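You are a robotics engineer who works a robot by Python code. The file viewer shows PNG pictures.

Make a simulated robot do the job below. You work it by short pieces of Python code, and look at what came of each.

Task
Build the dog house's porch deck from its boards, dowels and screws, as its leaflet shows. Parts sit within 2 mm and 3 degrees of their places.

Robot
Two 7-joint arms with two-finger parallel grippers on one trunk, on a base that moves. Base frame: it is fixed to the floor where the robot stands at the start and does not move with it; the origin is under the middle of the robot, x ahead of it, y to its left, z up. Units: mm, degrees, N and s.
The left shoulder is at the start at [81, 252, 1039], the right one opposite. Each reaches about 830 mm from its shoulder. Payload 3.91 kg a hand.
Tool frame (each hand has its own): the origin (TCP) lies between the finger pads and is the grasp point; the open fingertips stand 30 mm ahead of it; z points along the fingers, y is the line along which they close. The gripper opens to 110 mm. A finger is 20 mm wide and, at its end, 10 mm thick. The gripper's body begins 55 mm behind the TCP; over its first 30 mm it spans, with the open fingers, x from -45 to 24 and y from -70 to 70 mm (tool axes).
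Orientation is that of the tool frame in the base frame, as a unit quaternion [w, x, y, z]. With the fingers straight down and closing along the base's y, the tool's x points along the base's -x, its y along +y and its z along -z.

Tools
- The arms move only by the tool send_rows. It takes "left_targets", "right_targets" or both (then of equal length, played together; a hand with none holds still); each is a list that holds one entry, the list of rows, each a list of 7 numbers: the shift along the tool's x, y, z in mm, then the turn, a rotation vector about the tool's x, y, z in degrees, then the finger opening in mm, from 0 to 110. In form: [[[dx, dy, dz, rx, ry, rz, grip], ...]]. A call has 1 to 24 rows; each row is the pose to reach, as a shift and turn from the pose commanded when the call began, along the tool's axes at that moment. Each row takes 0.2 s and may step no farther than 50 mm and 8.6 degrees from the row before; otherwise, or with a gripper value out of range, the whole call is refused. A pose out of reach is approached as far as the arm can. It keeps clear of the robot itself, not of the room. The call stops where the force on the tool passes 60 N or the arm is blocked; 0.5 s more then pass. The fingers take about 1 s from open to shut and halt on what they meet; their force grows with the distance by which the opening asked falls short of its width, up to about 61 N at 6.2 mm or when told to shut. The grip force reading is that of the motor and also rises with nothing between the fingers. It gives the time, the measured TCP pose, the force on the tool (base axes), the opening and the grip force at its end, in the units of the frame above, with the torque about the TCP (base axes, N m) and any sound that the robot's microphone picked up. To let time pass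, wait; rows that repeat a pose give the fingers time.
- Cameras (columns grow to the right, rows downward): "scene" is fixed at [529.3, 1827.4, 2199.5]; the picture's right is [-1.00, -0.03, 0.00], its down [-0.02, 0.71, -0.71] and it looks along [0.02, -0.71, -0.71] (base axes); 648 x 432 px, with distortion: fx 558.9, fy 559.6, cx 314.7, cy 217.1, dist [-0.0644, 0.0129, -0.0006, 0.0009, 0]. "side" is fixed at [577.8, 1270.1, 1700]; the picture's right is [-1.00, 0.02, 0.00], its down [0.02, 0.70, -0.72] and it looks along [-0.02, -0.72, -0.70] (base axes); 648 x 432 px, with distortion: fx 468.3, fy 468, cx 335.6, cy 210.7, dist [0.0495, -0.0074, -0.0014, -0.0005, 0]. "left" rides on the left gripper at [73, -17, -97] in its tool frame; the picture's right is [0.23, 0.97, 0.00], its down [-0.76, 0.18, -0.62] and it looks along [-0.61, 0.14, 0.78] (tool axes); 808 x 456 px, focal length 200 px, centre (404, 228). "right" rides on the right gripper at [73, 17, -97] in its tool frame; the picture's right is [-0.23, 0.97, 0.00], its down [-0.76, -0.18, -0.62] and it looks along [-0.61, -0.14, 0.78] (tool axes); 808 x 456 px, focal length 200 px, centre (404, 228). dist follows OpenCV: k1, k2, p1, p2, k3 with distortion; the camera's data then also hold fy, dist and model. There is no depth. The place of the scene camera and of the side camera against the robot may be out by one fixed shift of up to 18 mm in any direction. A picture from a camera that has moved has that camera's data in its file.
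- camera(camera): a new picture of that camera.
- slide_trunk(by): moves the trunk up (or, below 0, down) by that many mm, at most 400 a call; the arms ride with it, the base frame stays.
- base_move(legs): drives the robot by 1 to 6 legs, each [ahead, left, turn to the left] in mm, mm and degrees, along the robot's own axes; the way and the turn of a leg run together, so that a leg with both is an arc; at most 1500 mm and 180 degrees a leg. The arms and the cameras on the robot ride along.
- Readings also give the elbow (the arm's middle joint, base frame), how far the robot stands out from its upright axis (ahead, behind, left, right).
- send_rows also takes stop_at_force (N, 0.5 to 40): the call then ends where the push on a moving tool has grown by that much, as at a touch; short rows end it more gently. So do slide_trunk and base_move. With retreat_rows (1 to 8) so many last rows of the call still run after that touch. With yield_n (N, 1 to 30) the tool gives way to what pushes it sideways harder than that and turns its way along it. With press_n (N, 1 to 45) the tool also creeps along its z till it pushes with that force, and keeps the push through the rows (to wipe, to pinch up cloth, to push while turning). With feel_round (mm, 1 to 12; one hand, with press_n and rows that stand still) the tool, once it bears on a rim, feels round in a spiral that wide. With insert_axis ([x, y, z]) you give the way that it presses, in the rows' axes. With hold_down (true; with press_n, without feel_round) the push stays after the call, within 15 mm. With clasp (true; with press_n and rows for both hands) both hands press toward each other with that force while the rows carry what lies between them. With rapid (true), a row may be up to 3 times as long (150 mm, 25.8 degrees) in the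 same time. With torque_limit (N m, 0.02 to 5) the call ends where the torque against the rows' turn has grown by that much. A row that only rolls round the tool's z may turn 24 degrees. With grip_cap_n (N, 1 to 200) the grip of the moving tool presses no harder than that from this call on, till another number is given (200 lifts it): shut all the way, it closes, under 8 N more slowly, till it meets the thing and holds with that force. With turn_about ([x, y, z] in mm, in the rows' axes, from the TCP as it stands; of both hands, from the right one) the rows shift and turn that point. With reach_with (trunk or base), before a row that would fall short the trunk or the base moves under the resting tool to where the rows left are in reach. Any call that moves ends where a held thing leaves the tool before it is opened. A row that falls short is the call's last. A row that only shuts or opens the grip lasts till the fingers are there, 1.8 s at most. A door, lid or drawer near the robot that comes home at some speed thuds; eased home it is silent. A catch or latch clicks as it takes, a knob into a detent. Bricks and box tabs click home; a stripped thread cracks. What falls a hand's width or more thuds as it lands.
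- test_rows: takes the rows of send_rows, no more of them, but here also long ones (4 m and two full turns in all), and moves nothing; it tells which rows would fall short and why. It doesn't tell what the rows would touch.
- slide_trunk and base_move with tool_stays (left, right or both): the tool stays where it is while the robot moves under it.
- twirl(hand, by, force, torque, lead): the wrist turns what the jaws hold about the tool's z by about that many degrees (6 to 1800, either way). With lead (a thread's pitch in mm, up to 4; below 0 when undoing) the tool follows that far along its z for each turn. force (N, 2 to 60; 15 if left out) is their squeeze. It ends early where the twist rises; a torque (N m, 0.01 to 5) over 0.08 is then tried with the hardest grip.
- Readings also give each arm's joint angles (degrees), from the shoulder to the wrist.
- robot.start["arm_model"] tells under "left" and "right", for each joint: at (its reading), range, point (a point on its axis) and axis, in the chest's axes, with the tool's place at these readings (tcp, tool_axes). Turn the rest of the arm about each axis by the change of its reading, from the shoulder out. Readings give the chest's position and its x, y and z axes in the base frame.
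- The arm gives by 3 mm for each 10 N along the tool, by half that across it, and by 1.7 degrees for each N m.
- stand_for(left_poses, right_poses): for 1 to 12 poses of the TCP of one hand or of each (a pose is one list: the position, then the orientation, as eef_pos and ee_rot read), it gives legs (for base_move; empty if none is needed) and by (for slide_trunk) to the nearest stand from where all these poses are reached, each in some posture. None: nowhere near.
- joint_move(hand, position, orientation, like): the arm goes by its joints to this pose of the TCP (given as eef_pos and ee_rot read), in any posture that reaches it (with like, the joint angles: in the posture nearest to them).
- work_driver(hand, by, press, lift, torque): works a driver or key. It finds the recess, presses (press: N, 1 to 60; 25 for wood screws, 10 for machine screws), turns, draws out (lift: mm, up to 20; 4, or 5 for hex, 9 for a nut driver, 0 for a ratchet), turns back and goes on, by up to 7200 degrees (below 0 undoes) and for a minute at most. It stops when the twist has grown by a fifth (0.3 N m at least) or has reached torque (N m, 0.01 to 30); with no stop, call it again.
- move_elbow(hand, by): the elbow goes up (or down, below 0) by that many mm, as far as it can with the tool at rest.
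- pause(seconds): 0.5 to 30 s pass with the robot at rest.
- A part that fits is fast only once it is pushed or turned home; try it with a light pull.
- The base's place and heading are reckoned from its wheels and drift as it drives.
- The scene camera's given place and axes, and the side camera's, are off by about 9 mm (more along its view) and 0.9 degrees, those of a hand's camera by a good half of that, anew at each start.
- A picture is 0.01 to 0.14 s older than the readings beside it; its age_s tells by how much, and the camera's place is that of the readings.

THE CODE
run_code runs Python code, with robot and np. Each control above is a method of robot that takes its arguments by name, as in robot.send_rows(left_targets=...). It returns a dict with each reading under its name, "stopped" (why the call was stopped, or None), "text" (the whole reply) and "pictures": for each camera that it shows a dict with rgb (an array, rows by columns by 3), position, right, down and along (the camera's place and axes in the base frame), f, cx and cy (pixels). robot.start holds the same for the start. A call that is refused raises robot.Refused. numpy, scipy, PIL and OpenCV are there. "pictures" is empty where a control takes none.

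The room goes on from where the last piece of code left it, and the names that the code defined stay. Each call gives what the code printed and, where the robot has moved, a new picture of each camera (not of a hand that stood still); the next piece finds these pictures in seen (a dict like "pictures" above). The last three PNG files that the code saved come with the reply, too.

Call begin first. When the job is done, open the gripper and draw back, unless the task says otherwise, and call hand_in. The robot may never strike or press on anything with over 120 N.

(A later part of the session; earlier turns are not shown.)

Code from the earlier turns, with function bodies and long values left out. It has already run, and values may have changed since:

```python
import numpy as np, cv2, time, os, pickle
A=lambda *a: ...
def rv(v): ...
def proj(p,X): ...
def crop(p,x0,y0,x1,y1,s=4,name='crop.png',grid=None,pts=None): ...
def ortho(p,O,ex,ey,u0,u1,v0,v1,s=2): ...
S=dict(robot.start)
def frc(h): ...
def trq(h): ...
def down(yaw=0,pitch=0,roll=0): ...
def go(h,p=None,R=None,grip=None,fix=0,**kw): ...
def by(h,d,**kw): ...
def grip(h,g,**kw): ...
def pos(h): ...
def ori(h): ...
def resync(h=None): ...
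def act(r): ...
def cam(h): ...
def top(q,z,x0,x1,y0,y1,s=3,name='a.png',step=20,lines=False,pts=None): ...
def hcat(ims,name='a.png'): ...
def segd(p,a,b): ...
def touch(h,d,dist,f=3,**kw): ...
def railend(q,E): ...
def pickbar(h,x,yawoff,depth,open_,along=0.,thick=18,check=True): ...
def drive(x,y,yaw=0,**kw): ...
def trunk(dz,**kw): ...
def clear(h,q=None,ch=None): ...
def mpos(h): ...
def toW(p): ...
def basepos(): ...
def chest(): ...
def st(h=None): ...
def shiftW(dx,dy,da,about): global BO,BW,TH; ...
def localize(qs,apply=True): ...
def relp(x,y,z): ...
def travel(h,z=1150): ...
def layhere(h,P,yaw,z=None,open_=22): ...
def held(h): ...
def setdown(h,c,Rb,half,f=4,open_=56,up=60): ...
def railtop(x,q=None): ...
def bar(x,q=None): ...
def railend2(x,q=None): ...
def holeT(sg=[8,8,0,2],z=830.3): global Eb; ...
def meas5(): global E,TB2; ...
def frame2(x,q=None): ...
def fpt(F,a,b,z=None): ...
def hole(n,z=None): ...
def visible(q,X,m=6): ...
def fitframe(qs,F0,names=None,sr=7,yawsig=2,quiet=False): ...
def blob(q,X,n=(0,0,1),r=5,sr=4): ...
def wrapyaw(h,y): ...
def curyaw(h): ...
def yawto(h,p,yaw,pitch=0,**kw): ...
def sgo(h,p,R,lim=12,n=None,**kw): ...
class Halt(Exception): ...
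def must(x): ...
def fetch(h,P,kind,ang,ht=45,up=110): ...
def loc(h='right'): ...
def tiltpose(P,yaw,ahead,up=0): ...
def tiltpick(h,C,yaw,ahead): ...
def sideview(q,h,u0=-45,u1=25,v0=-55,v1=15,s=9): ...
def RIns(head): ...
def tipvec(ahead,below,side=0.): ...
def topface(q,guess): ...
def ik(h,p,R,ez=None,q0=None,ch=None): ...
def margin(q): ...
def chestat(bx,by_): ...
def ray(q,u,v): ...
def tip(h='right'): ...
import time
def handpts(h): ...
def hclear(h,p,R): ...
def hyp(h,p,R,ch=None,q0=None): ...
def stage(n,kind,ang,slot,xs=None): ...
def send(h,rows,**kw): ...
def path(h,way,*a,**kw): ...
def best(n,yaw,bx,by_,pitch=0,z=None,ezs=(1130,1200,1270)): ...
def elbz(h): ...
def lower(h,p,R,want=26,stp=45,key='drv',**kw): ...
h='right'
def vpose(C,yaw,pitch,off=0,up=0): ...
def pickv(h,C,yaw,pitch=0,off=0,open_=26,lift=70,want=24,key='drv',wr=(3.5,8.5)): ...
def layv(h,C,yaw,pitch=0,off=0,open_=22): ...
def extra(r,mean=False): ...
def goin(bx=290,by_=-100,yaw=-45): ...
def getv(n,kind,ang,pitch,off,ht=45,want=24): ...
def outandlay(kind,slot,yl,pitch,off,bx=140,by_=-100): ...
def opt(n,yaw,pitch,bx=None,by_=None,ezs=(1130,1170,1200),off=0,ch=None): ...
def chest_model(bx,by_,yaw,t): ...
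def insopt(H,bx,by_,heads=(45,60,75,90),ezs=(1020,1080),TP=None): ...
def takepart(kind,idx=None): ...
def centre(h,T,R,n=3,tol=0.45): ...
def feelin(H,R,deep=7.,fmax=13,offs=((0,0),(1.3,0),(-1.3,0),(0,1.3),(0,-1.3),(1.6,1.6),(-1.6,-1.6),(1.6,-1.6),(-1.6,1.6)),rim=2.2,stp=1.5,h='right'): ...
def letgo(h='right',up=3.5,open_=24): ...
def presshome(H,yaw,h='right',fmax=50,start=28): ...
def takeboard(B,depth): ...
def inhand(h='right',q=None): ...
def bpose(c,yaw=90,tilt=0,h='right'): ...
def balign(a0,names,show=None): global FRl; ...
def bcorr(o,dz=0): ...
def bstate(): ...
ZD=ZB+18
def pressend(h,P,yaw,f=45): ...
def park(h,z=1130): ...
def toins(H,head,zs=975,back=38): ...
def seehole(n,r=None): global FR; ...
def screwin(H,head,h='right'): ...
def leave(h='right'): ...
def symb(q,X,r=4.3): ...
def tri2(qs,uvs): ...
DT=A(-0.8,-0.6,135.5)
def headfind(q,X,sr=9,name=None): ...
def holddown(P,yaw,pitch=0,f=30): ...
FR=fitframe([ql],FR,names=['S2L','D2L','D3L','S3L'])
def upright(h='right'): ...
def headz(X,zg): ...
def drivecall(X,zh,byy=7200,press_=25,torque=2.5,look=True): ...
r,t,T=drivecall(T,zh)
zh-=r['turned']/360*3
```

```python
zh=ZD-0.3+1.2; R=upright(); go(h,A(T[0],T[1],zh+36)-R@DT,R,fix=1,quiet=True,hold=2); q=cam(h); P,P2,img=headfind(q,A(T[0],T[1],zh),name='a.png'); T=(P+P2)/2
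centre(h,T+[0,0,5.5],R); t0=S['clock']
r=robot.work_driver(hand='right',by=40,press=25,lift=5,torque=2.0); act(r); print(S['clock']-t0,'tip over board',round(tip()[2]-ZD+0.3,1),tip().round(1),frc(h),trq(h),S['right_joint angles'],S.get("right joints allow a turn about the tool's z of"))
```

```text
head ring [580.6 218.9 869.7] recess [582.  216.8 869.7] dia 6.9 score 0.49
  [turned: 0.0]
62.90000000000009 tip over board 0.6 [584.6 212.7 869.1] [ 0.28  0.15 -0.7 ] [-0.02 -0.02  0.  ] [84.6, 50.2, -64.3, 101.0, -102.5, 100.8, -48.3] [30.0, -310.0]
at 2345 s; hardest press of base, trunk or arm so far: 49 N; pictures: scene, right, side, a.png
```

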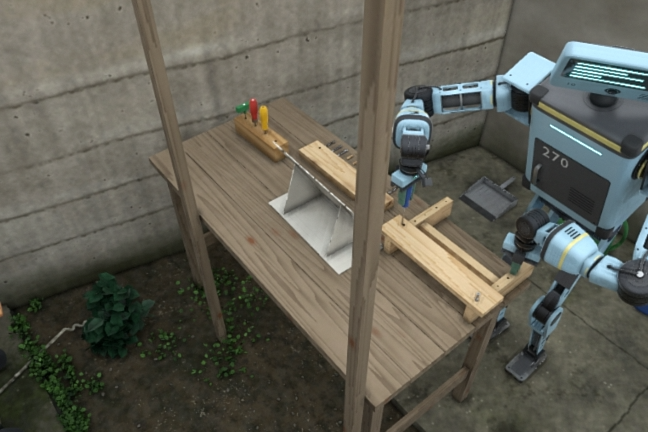

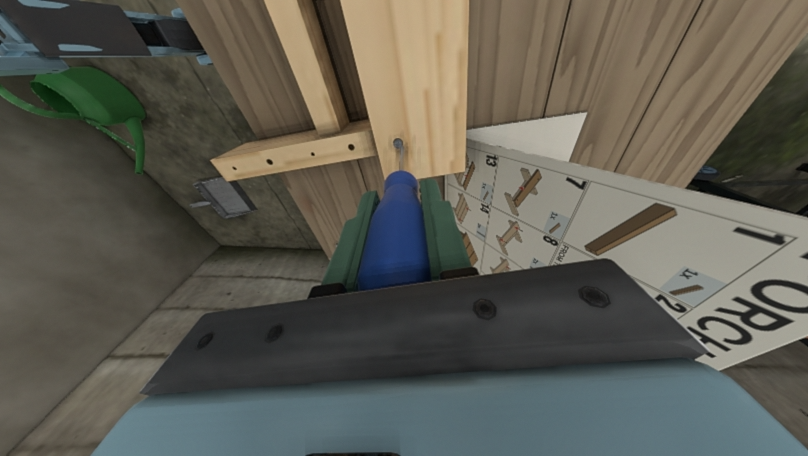

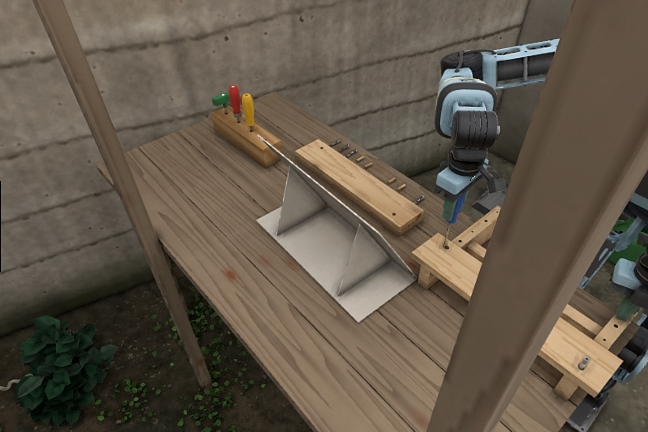

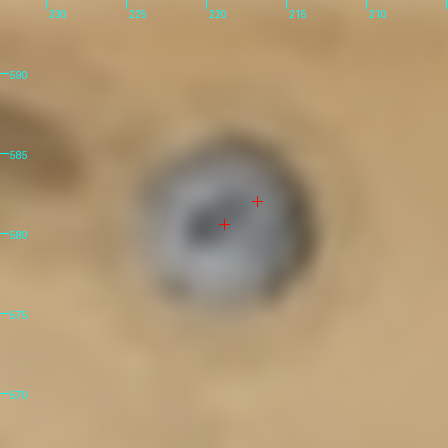

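```python
resync(h); by(h,[0,0,10],step=4,quiet=True)
def headfind(q,X,sr=9,name=None):
    "centre of the grey screw head near X (on the plane z = X[2]): fit of its outline by colour"
    s=10; R=sr+8; im=ortho(q,X,[1,0,0],[0,1,0],-R,R,-R,R,s).astype(np.float32); f=cv2.GaussianBlur((im[...,2]+8)/(im[...,0]+8),(0,0),3)
    yy,xx=np.mgrid[:f.shape[0],:f.shape[1]]; U=xx/s-R; V=R-yy/s; bg=np.median(f); fg=np.percentile(f[np.hypot(U,V)<sr+4],93)
    g=np.clip((f-bg)/(fg-bg)*2.5-0.9,0,1); b=im.sum(2); g=g*np.clip(b/np.percentile(b[g>0.8],75)*3-1.3,0,1)
    ky,kx=np.mgrid[-70:71,-70:71]/s; kr=np.hypot(kx,ky); k=((kr<5)&(kr>2.6)).astype(np.float32)-0.5*((kr>5.3)&(kr<7))
    c=cv2.filter2D(g,-1,k.astype(np.float32)); c[np.hypot(U,V)>sr]=0; i=np.unravel_index(c.argmax(),c.shape); P=A(X)+A(U[i],V[i],0)
    rr=np.hypot(U-U[i],V-V[i]); w=np.clip(np.median(b[(rr>3)&(rr<4)])*0.9-b,0,None)*(rr<2.9); P2=A(X)+A((U*w).sum(),(V*w).sum(),0)/max(w.sum(),1e-6) if w.sum()>0 else P
    print('  head ring',P.round(1),'recess',P2.round(1),'score',round(float(c.max()/(k>0).sum()),2))
    img=top(q,X[2],P[0]-14,P[0]+14,P[1]-14,P[1]+14,16,name,5,pts=[P,P2]); return P,P2,img
R=down(-30); zh=ZD-0.3; T[2]=zh
must(sgo(h,T+[0,0,36]-R@DT,R,fix=1,hold=2)); q=cam(h); P,P2,img=headfind(q,T,name='a.png'); T=(P+P2)/2; print(S['right_joint angles'])
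centre(h,T+[0,0,2.5],R)
def roll(deg,n,f,**kw):
    "roll about the tip's own axis under a press"
    rows=[[0,0,0,0,0,deg*(i+1)/n,0] for i in range(n)]
    r=send(h,rows,press_n=f,turn_about=[float(a) for a in DT],**kw); resync(h)
    print('  roll %d: tip'%deg,(tip()-T).round(1),'F',frc(h).round(1),'T',trq(h).round(2),'j7',S['right_joint angles'][6],extra(r)[:200]); return r
roll(0,5,4); roll(25,8,6); roll(25,8,6,torque_limit=0.4)
```

```text
head ring [580.8 218.5 868.5] recess [580.6 218.2 868.5] score 0.76
[89.5, 50.1, -65.0, 101.5, -98.4, 103.6, -103.0]
  roll 0: tip [ 1.1 -0.3 -2.7] F [ 0.9 -0.4  3.9] T [-0.17 -0.1  -0.03] j7 -103.2 
  roll 25: tip [-0.8 -0.6 -1.4] F [ 0.3 -0.4  5.4] T [-0.09 -0.01  1.03] j7 -80.7 
  roll 25: tip [-1.3  0.  -2.5] F [-0.5 -1.5  4.6] T [-0.15  0.    0.96] j7 -56.0
at 2359 s; hardest press of base, trunk or arm so far: 49 N; pictures: scene, right, side, a.png
```

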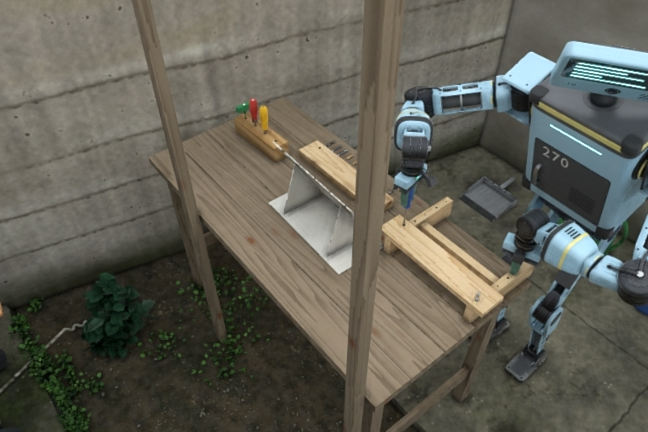

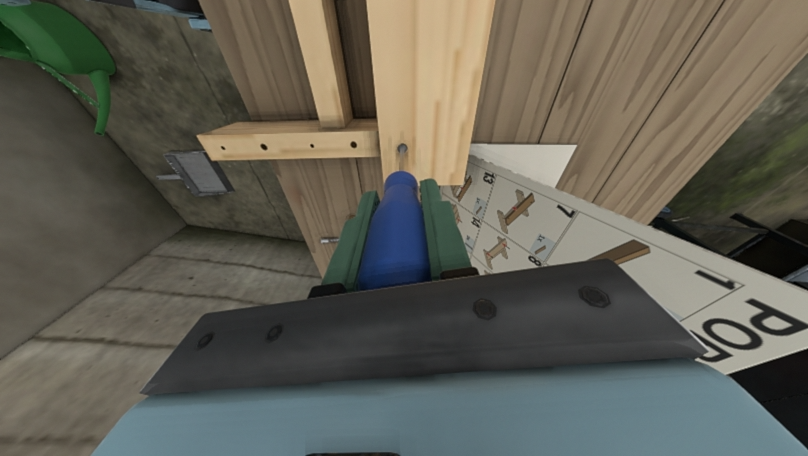

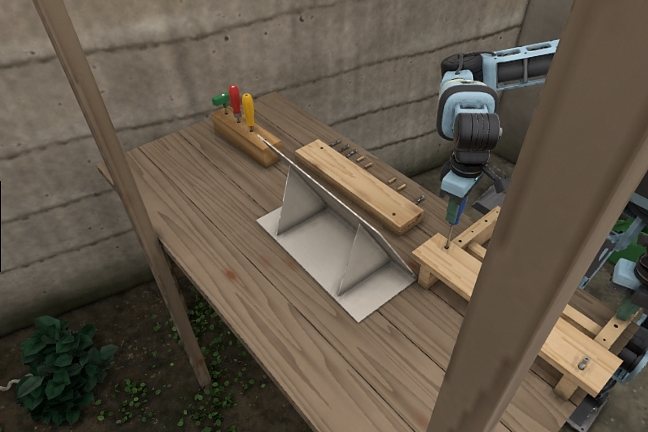

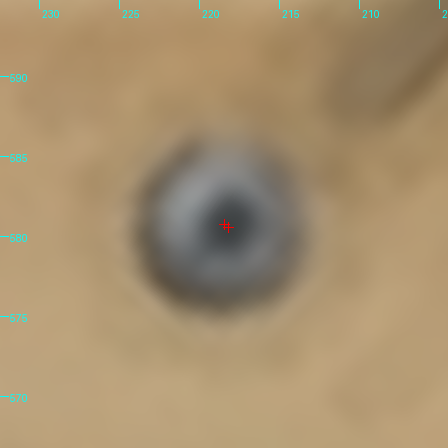

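```python
for i in range(14):
    roll(15,4,20)
    if trq(h)[2]>1.33 or S['right_joint angles'][6]>150 or trq(h)[2]<0.6: break
print(frc('left'),S['right_width'])
```

```text
roll 15: tip [-0.9 -1.4 -2.6] F [-0.5 -2.  20.2] T [-0.37  0.08  1.08] j7 -41.2 
  roll 15: tip [-1.4 -0.7 -2.7] F [-2.  -2.4 18.5] T [-0.23  0.26  1.07] j7 -26.3 
  roll 15: tip [-1.5 -0.7 -2.9] F [-1.7 -1.  18.8] T [-0.18  0.27  1.05] j7 -11.5 
  roll 15: tip [-1.8 -0.4 -2.9] F [-2.  -1.5 18.4] T [-0.17  0.22  1.09] j7 3.5 
  roll 15: tip [-1.5 -0.  -3.1] F [-1.6 -1.  17.4] T [-0.09  0.21  0.86] j7 18.2 
  roll 15: tip [-0.5  1.2 -3.2] F [-1.3 -1.  18.5] T [-0.1   0.22  1.07] j7 32.7 
  roll 15: tip [-0.4  1.3 -3.4] F [-2.7  1.1 17.9] T [0.   0.28 0.32] j7 47.4 
[ 2.75 -2.76 31.  ] 26.8
at 2368 s; hardest press of base, trunk or arm so far: 49 N; pictures: scene, right, side
```

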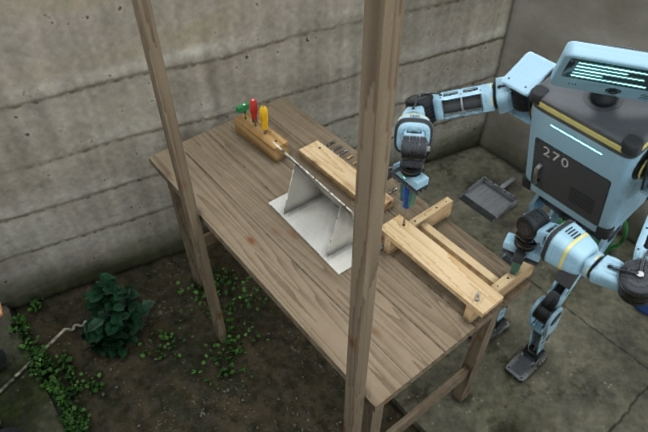

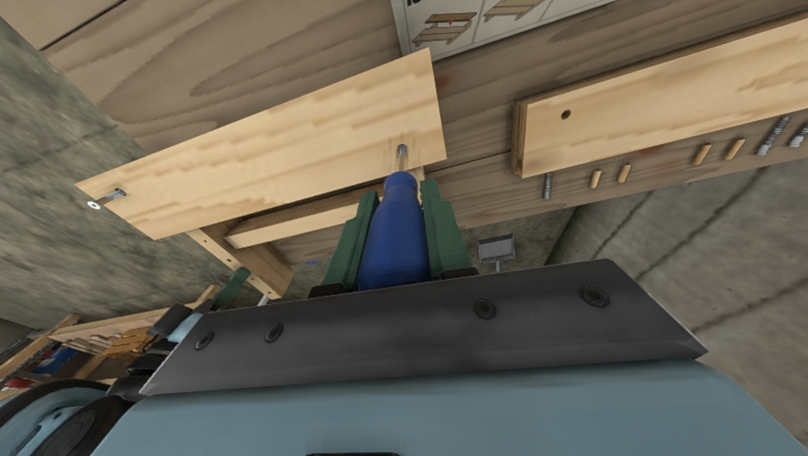

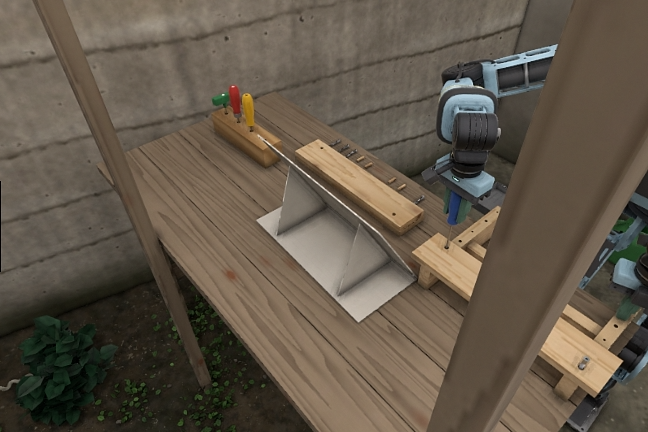

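```python
for i in range(8):
    r=roll(14,4,20,torque_limit=float(max(0.3,1.5-trq(h)[2])))
    if r['stopped'] or trq(h)[2]>1.33 or S['right_joint angles'][6]>150: break
print(frc('left'),S['right_width'])
```

```text
roll 14: tip [-1.2  0.8 -3.7] F [-1.4 -1.  18.6] T [-0.09  0.17  1.05] j7 61.3 
  roll 14: tip [-1.   0.9 -3.6] F [-0.3 -0.3 -1.2] T [-0.04  0.01  0.51] j7 60.9 stopped in row 1 (right hand): the torque grew by the amount asked; the commanded pose is now the measured one
[ 0.8  -1.04 29.5 ] 26.7
at 2370 s; hardest press of base, trunk or arm so far: 49 N; pictures: scene, right, side
```

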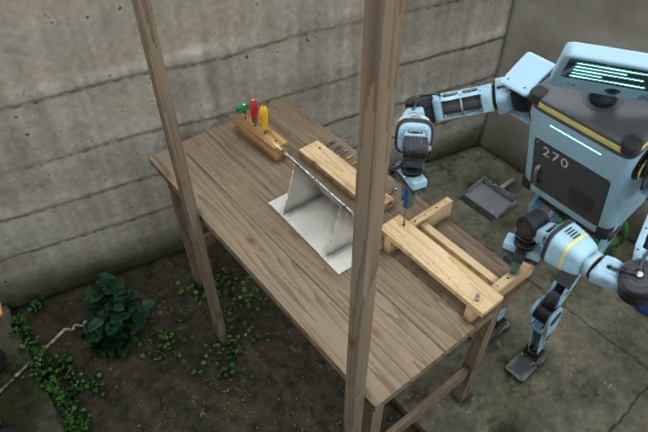

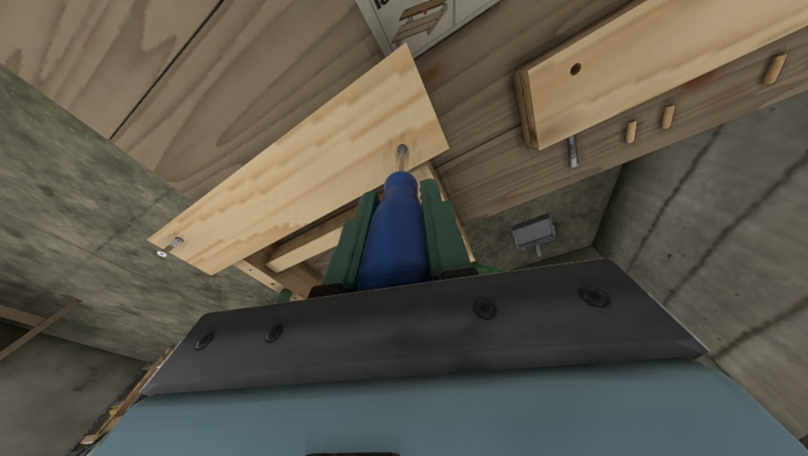

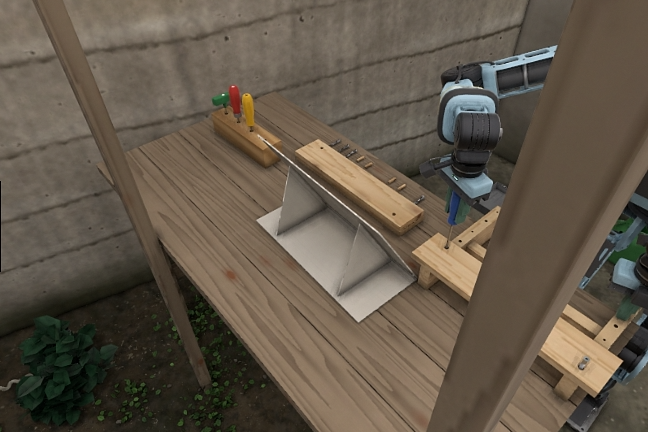

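```python
roll(0,3,20)
for i in range(11):
    r=roll(8,3,20)
    if r['stopped'] or trq(h)[2]>1.35 or S['right_joint angles'][6]>155: break
print(frc('left'),S['right_width'])
```

```text
roll 0: tip [-1.2  1.  -3.6] F [-2.9 -0.9 22.6] T [-0.01  0.4   0.65] j7 60.0 
  roll 8: tip [-0.3  0.7 -3.8] F [-2.6  0.  19.1] T [-0.04  0.32  1.01] j7 67.5 
  roll 8: tip [-0.8  1.7 -4. ] F [-2.6  0.4 18.3] T [0.08 0.38 0.83] j7 75.6 
  roll 8: tip [-0.6  1.5 -4.1] F [-2.  -0.6 18.6] T [-0.02  0.17  0.94] j7 82.8 
  roll 8: tip [-0.6  2.  -4.2] F [-1.3 -0.5 18.2] T [-0.05  0.19  1.1 ] j7 90.8 
  roll 8: tip [-0.3  2.  -4.2] F [-1.3 -0.7 18. ] T [-0.04  0.19  1.02] j7 98.6 
  roll 8: tip [ 0.3  1.4 -3.5] F [-1.8 -0.  20. ] T [-0.03  0.23  0.85] j7 106.4 
  roll 8: tip [-0.6  1.7 -4.7] F [-1.3 -0.5 19.5] T [0.02 0.19 0.99] j7 114.2 
  roll 8: tip [-0.4  2.  -4.8] F [-1.  -0.2 18.8] T [-0.1   0.13  1.65] j7 120.9 
[ 1.59 -1.38 30.8 ] 28.1
at 2379 s; hardest press of base, trunk or arm so far: 49 N; pictures: scene, right, side
```

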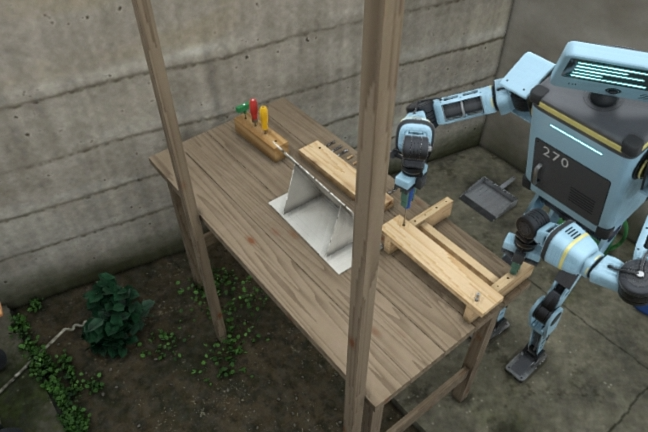

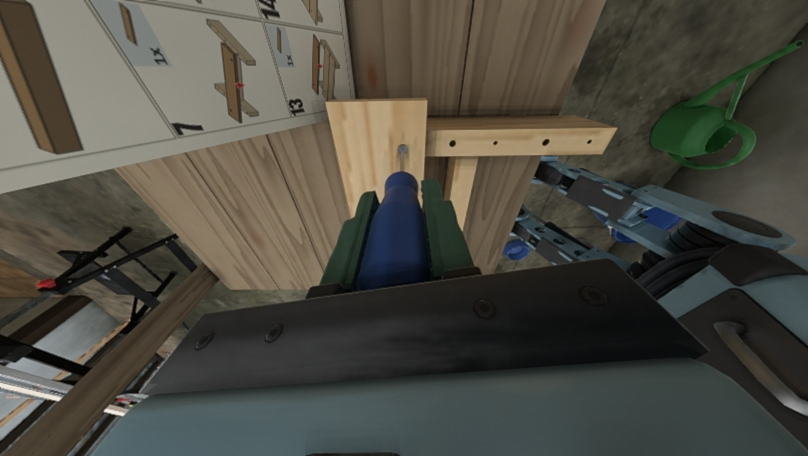

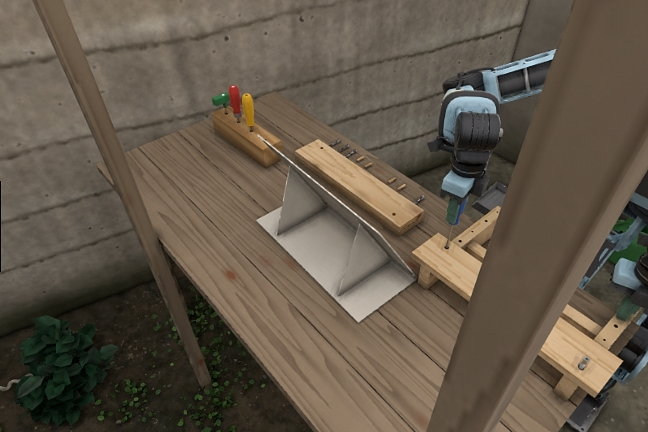

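```python
roll(0,3,20); roll(3,3,20); print(S['right_width'])
for i in range(4):
    roll(-3,3,10)
    if trq(h)[2]<0.3: break
print(S['right_width']); roll(0,4,1); by(h,-ori(h)[:,2]*12,step=2,quiet=True); print(frc(h))
R=upright(); go(h,T+[0,0,40]-R@DT,R,fix=1,quiet=True,hold=2); q=cam(h); P,P2,img=headfind(q,T,name='a.png')
X=q['tp']+q['tR']@DT; u,v=proj(q,X)[0].astype(int); crop(q,u-20,v-15,u+20,v+25,14,'b.png',pts=[proj(q,X)[0]])
```

```text
roll 0: tip [-0.5  2.1 -4.8] F [-1.4 -1.  18.6] T [0.01 0.11 0.66] j7 122.6 
  roll 3: tip [-0.4  2.2 -4.8] F [-1.5 -1.  19.1] T [-0.07  0.12  1.52] j7 124.3 
28.9
  roll -3: tip [ 1.2  1.8 -4.4] F [-0.9  1.2  9.5] T [0.2  0.05 0.1 ] j7 123.8 
29.0
  roll 0: tip [ 0.6  1.7 -4.3] F [ 0.2  1.2 -1.1] T [ 0.17 -0.09  0.57] j7 123.0 
[ 0.42  0.01 -0.5 ]
  head ring [580.2 219.5 868.5] recess [580.2 219.5 868.5] score 0.73
at 2386 s; hardest press of base, trunk or arm so far: 49 N; pictures: scene, right, side, a.png, b.png
```

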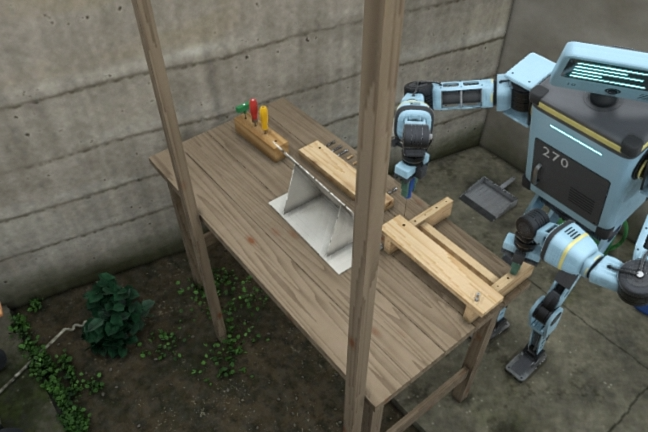

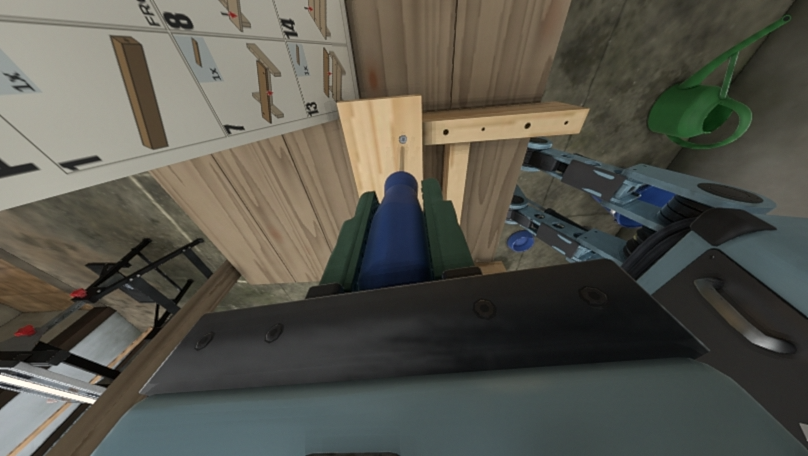

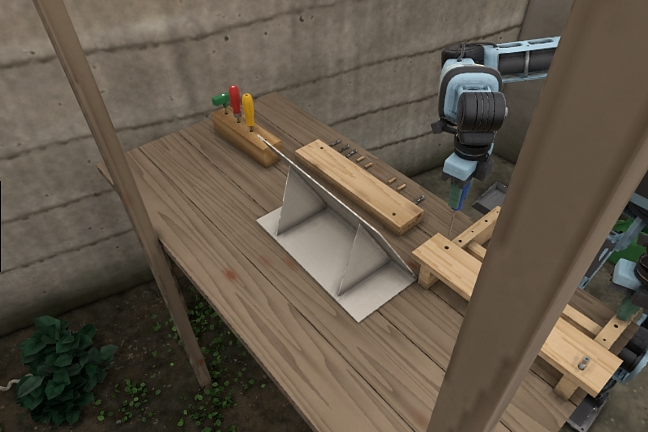

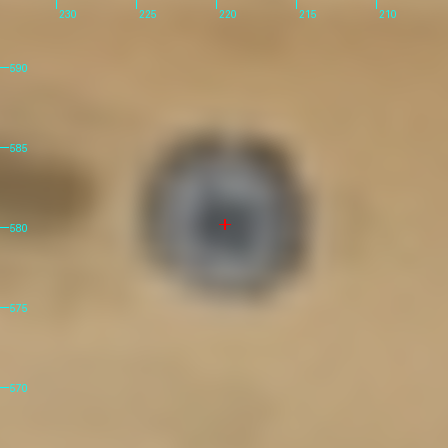

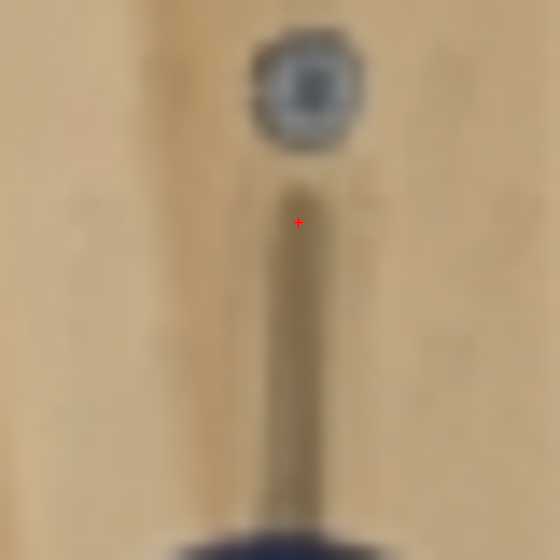

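```python
print(S['right_width'],S['right_joint angles'])
by(h,[0,0,20],quiet=True)
def unwind(X,yaw):
    j=S['right_joint angles'][6]; y0=curyaw(h); y0+=360*round(((-136-j)-y0)/360); n=int(np.ceil(abs(yaw-y0)/60+1e-9)); t0=tip()
    for i in range(1,n+1): R=down(y0+(yaw-y0)*i/n); must(not go(h,t0+(A(X)-t0)*i/n-R@DT,R,quiet=True)['stopped'])
    return down(yaw)
R=unwind(fpt(FR,104,-120,ZD+40),-90); print(S['right_joint angles'])
def regrip(deg):
    "tip on the board, palm pressing: open a little, roll the hand back, shut"
    R=upright(); t=tip(); go(h,A(t[0],t[1],ZD+4)-R@DT,R,fix=1,quiet=True); must(touch(h,[0,0,-1],9,2)['stopped']); by(h,[0,0,-2.2],quiet=True,hold=2); w=S['right_width']; print('  press',frc(h).round(1),'w',w)
    g=float(w+3.2); send(h,[[0,0,0,0,0,0,g]]*3+[[0,0,0,0,0,deg*k/3,g] for k in(1,2,3)]); resync(h); print('  open',frc(h).round(1),S['right_width']); grip(h,0); print('  shut',S['right_width'],frc(h).round(1))
    by(h,[0,0,40],step=10,quiet=True)
q=cam(h); i0=crop(q,330,130,470,300,4,None)
if S['right_width']>27.3: regrip(-13)
q=cam(h); X=q['tp']+q['tR']@DT; u,v=proj(q,X)[0].astype(int); hcat([i0,crop(q,330,130,470,300,4,None),crop(q,u-15,v-15,u+15,v+25,17,None,pts=[proj(q,X)[0]])],'a.png')
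```

```text
28.6 [90.3, 49.9, -65.3, 101.2, -97.9, 104.3, 127.9]
[97.0, 41.7, -74.3, 95.7, -96.1, 100.1, -38.7]
  touch: force [ 605.6  275.2 1002.2] [ 0.9 -0.  -1.1]
  press [ 0.2 -1.3  2.9] w 28.5
  open [-0.1 -0.5  4.9] 31.3
  shut 28.4 [-0.3 -0.3  5.4]
at 2400 s; hardest press of base, trunk or arm so far: 49 N; pictures: scene, right, side, a.png
```

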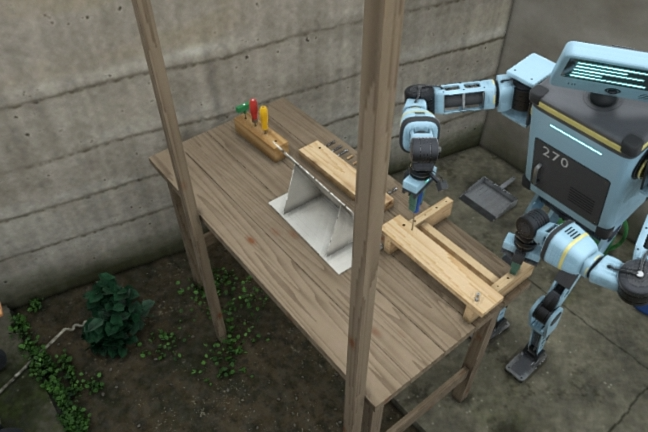

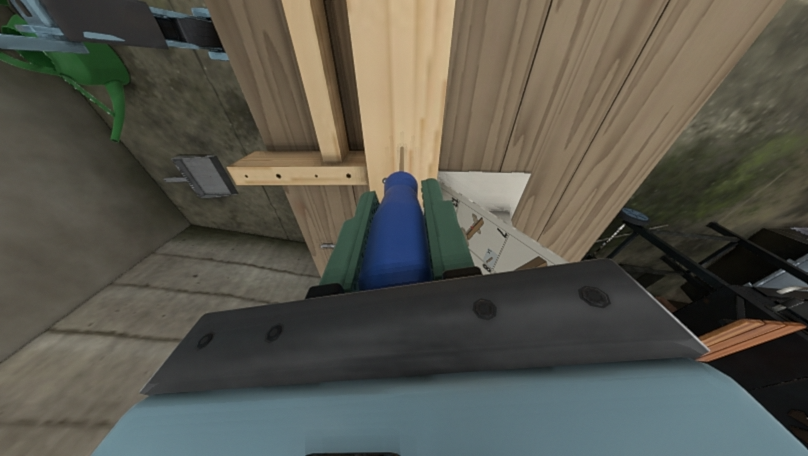

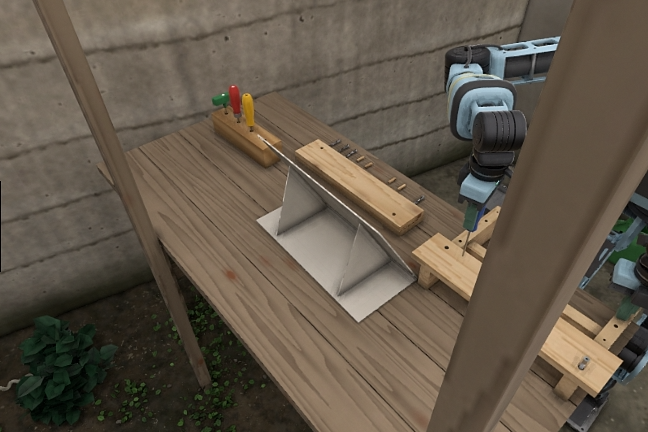

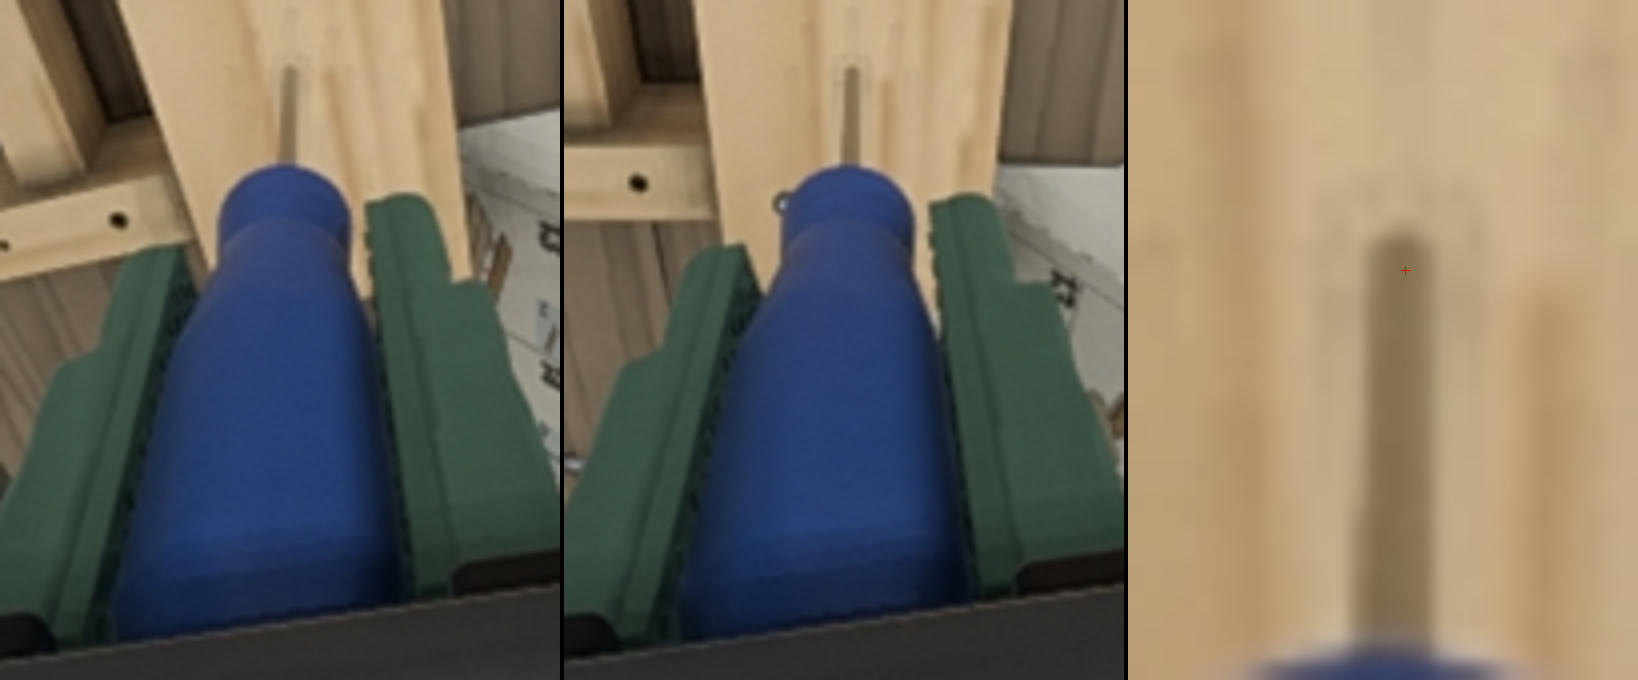

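```python
DT=A(-0.6,-0.8,133.8); TIP=DT
def unhold(up=50):
    send('left',[[0,0,0,0,0,0,0]]*5,press_n=1,insert_axis=[float(a) for a in ori('left').T@A(0,0,-1)]); resync('left'); by('left',[0,0,up],step=15,quiet=True)
unhold()
must(sgo('left',[410,600,950],down(70,-10))); must(sgo('left',[400,600,940],down(120,-25)))
holddown(fpt(FR,-104,176),120,-25); st('left')
R=unwind(tip()+A(0,0,25),-60)
HS=hole('S1L',ZD+28); must(sgo(h,HS+[0,0,36]-R@DT,R,fix=1,hold=3)); q=cam(h); P,P2,img=headfind(q,HS,name='a.png'); st(h)
```

```text
touch: force [394.5 573.4 879.6] [-0.7  0.4 -0.3]
  hold  [-0.3  3.7 29.1] [394.2 573.5 879.4]
L p [394.2 573.5 879.4] z [ 0.221 -0.379 -0.899] y [-0.87  -0.494 -0.006] w 0.0 F [-0.3  3.7 29.1] T [ 0.   -0.01  0.01] j [  59   39  -81  137 -145   78   32] elb [ 338.  955. 1017.]
  head ring [628.7 569.  896.8] recess [628.8 569.  896.8] score 0.9
R p [ 627.5  572.2 1066.8] z [ 0.002 -0.001 -1.   ] y [0.867 0.498 0.001] w 28.3 F [ 0.  -0.1 -0.5] T [ 0.01 -0.03 -0.03] j [104  -5 -78  60 -98  99 -57] elb [ 465.  318. 1214.]
at 2421 s; hardest press of base, trunk or arm so far: 49 N; pictures: scene, right, left, side, a.png
```

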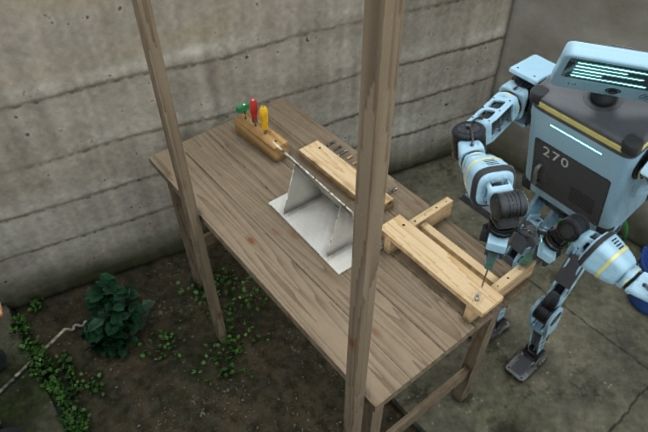

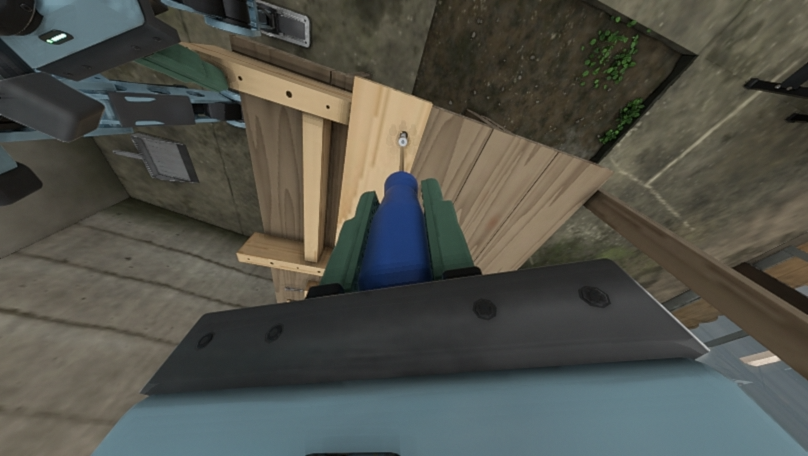

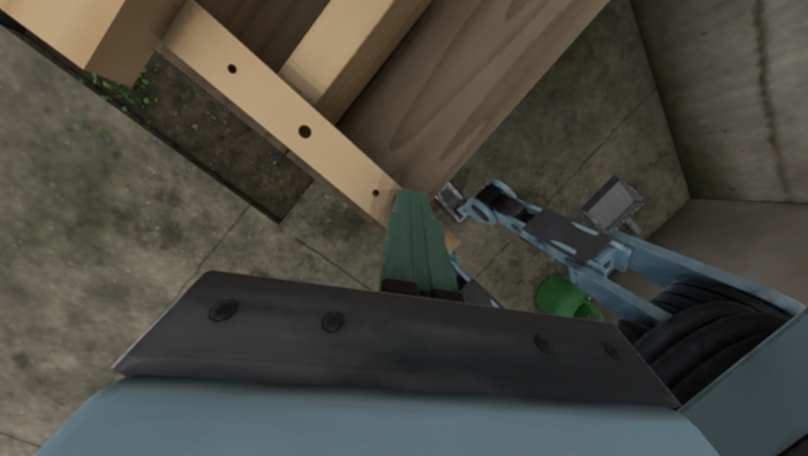

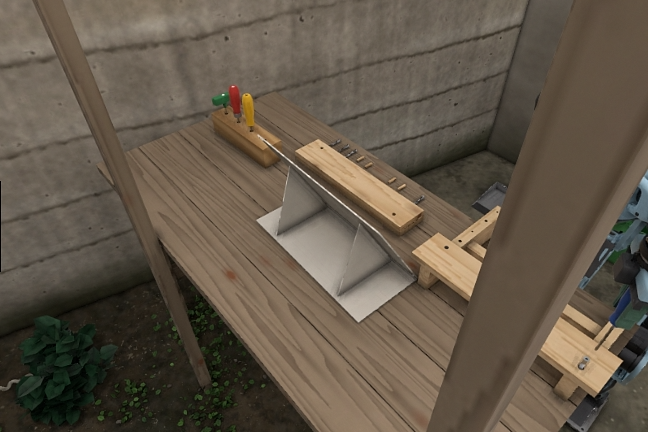

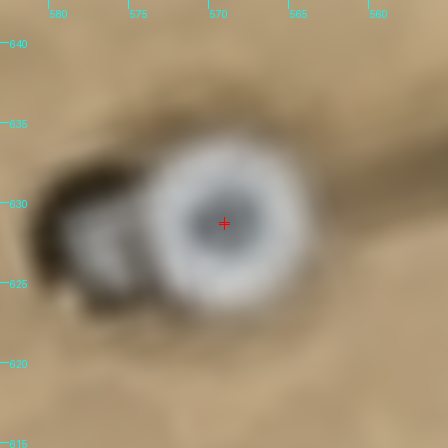

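```python
def j7(): return S['right_joint angles'][6]
def rollq(deg,n,f,hold=0,**kw):
    rows=[[0,0,0,0,0,deg*min(i+1,n)/n,0] for i in range(n+hold)]
    if abs(deg)/n<8.4: kw['turn_about']=[float(a) for a in DT]
    r=send(h,rows,press_n=f,**kw) if f else send(h,rows,**kw); resync(h); return r
def rewind(to=-150,mod=60):
    "roll back in the air, by a whole number of hex faces"
    d=mod*np.floor((j7()-to+15)/mod) if mod else j7()-to
    if d>1: rollq(-d,int(np.ceil(d/22)),0)
    return d
def engage(T,zh,look=True,need=1.9):
    R=upright(); T=A(T[0],T[1],zh); log=[]
    for att,o in enumerate(((0,0),(0,0),(1.1,0),(-1.1,0),(0,1.1),(0,-1.1))):
        if (look and att==0) or att==1:
            go(h,T+[0,0,34]-R@DT,R,fix=1,quiet=True,hold=1); P,P2,_=headfind(cam(h),T,sr=6,name='a.png'); T=(P+P2)/2 if np.linalg.norm(P-P2)<1.2 else P
        centre(h,T+[o[0],o[1],2.2],R,n=2,tol=0.5); rollq(0,5,5); d=zh-tip()[2]; log.append('try%d %.1f'%(att,d)); turned=0
        while d<need and turned<66 and abs(trq(h)[2])<0.35:
            rollq(22,5,6); turned+=22; d=zh-tip()[2]; log.append('%.1f/%.2f'%(d,trq(h)[2]))
        if d<need and abs(trq(h)[2])>=0.35: rollq(-3,4,14); d=zh-tip()[2]; log.append('pushed %.1f'%d)
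        if d>=need-0.3: print('  engaged',' '.join(log),'off',(tip()-T)[:2].round(1)); return T
        rollq(0,3,1); by(h,[0,0,max(0,d)+3],quiet=True)
        if turned: rollq(-turned,4,0)
    print('  not engaged',' '.join(log)); raise Halt()
rewind(-150,0); zh=ZD-0.3+28.2
T=engage((P+P2)/2,zh); print(j7())
for i in range(5):
    if j7()>100: break
    r=rollq(60,3,22); print('  tip',(tip()-A(T[0],T[1],ZD-0.3)).round(1),'F',frc(h).round(1),'T',trq(h).round(2),'j7',j7(),S['right_width'],extra(r)[:150])
```

```text
head ring [628.  569.7 896.7] recess [628.2 569.8 896.7] score 0.94
  engaged try0 -0.3 2.6/-0.01 off [1.  0.8]
-127.2
  tip [ 0.7  0.6 25.4] F [ 0.5 -0.5 20.6] T [-0.09 -0.07  0.19] j7 -67.4 28.3 
  tip [ 0.9  1.  25.1] F [-0.7 -0.6 20.7] T [-0.15 -0.08  0.05] j7 -7.6 28.3 
  tip [ 1.1  2.2 24.7] F [ 0.5 -0.8 18.2] T [-0.23 -0.05  0.23] j7 51.8 28.3 
  tip [ 1.5  1.  24.8] F [ 0.2 -0.4 21. ] T [-0.08 -0.    0.25] j7 110.8 28.3
at 2434 s; hardest press of base, trunk or arm so far: 49 N; pictures: scene, right, side, a.png
```

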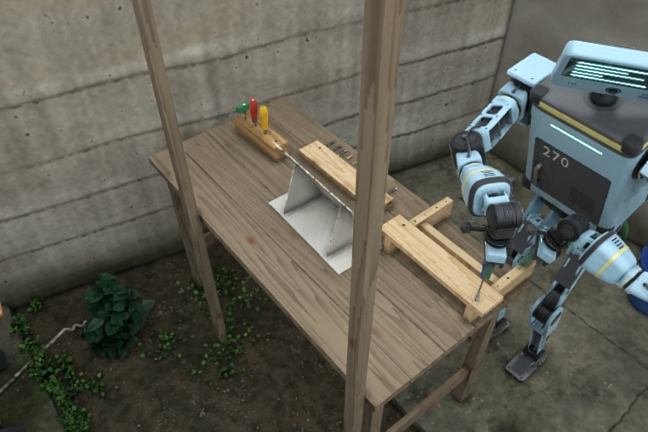

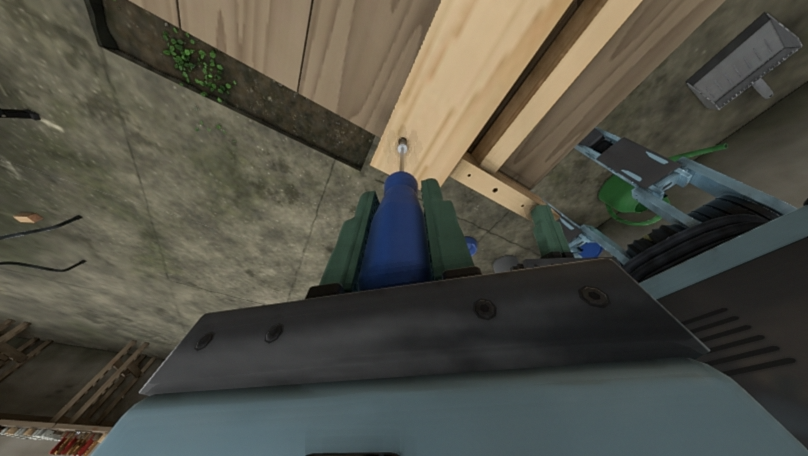

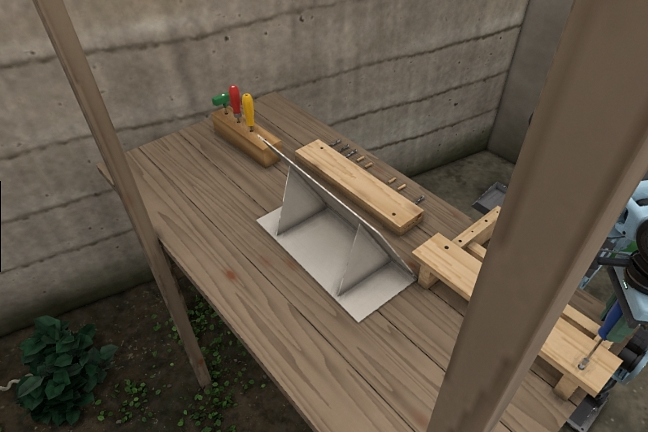

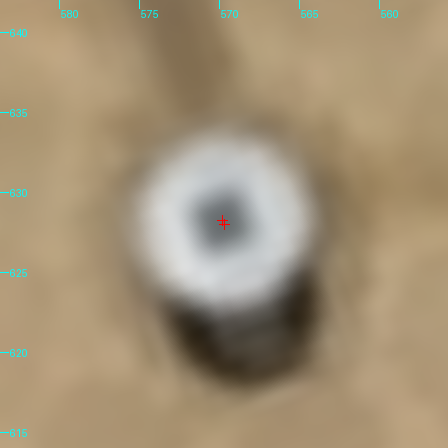

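```python
def over(): return tip()[2]-(ZD-0.3)
def reseat(deg):
    rollq(-2,4,6); w=S['right_width']; g=float(w+3.2)
    send(h,[[0,0,0,0,0,0,g]]*3+[[0,0,0,0,0,deg*k/3,g] for k in(1,2,3)]); resync(h); grip(h,0); print('  reseat',w,'->',S['right_width'],frc(h).round(1))
def drawout():
    rollq(-3,3,6); z=tip()[2]; rollq(0,3,1); by(h,[0,0,7.5],step=2.5,quiet=True); return z+2.9
def strokes(T,n=14,stop=0.9):
    "bit engaged; ends engaged, about 'stop' mm short of the seat"
    for k in range(n):
        log=[]
        while True:
            rem=over()+3.2; d=min(158-j7(),(rem-stop)*120,120)
            if d<12: break
            r=rollq(d,int(np.ceil(d/(22 if rem>3 else 8))),22); log.append('%.1f/%.2f'%(over(),trq(h)[2]))
            if r['stopped'] or trq(h)[2]>1.4 or np.linalg.norm((tip()-T)[:2])>5 or extra(r): print('  !!',log,extra(r),(tip()-T).round(1)); raise Halt()
        print('  stroke',k,' '.join(log),'w',S['right_width'],'F',frc(h).round(0),'L',frc('left').round(0),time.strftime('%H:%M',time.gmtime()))
        if over()+3.2<stop+0.35 and j7()<20: return T
        zh=drawout(); rewind(); T=engage(T,zh)
        if over()+3.2<stop+0.6: return T
    return T
reseat(-13)
T=strokes(T,3)
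```

```text
reseat 28.3 -> 26.7 [0.3 1.1 6.5]
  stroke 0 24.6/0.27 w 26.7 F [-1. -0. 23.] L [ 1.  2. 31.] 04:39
  head ring [628.7 570.1 896.4] recess [629.1 570.4 896.4] score 0.95
  head ring [628.9 570.6 896.4] recess [629.  570.6 896.4] score 0.95
  engaged try0 0.9 1.0/0.00 0.3/0.02 0.3/0.01 try1 -1.3 -1.3/0.00 -1.3/0.03 0.9/0.03 try2 0.0 -0.2/0.04 1.3/-0.08 3.4/0.27 off [ 0.9 -2.5]
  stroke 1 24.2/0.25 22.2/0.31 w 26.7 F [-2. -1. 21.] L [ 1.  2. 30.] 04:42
  head ring [628.6 570.1 893.6] recess [628.9 570.3 893.6] score 0.95
  engaged try0 2.4 off [2.2 0.5]
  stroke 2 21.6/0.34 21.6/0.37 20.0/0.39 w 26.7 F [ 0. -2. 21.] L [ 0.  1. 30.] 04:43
  head ring [630.3 570.5 891.7] recess [630.8 570.8 891.7] score 0.95
  engaged try0 0.3 1.6/-0.02 -0.5/-0.01 2.9/0.39 off [-1.4 -0.8]
at 2514 s; hardest press of base, trunk or arm so far: 49 N; pictures: scene, right, side, a.png
```

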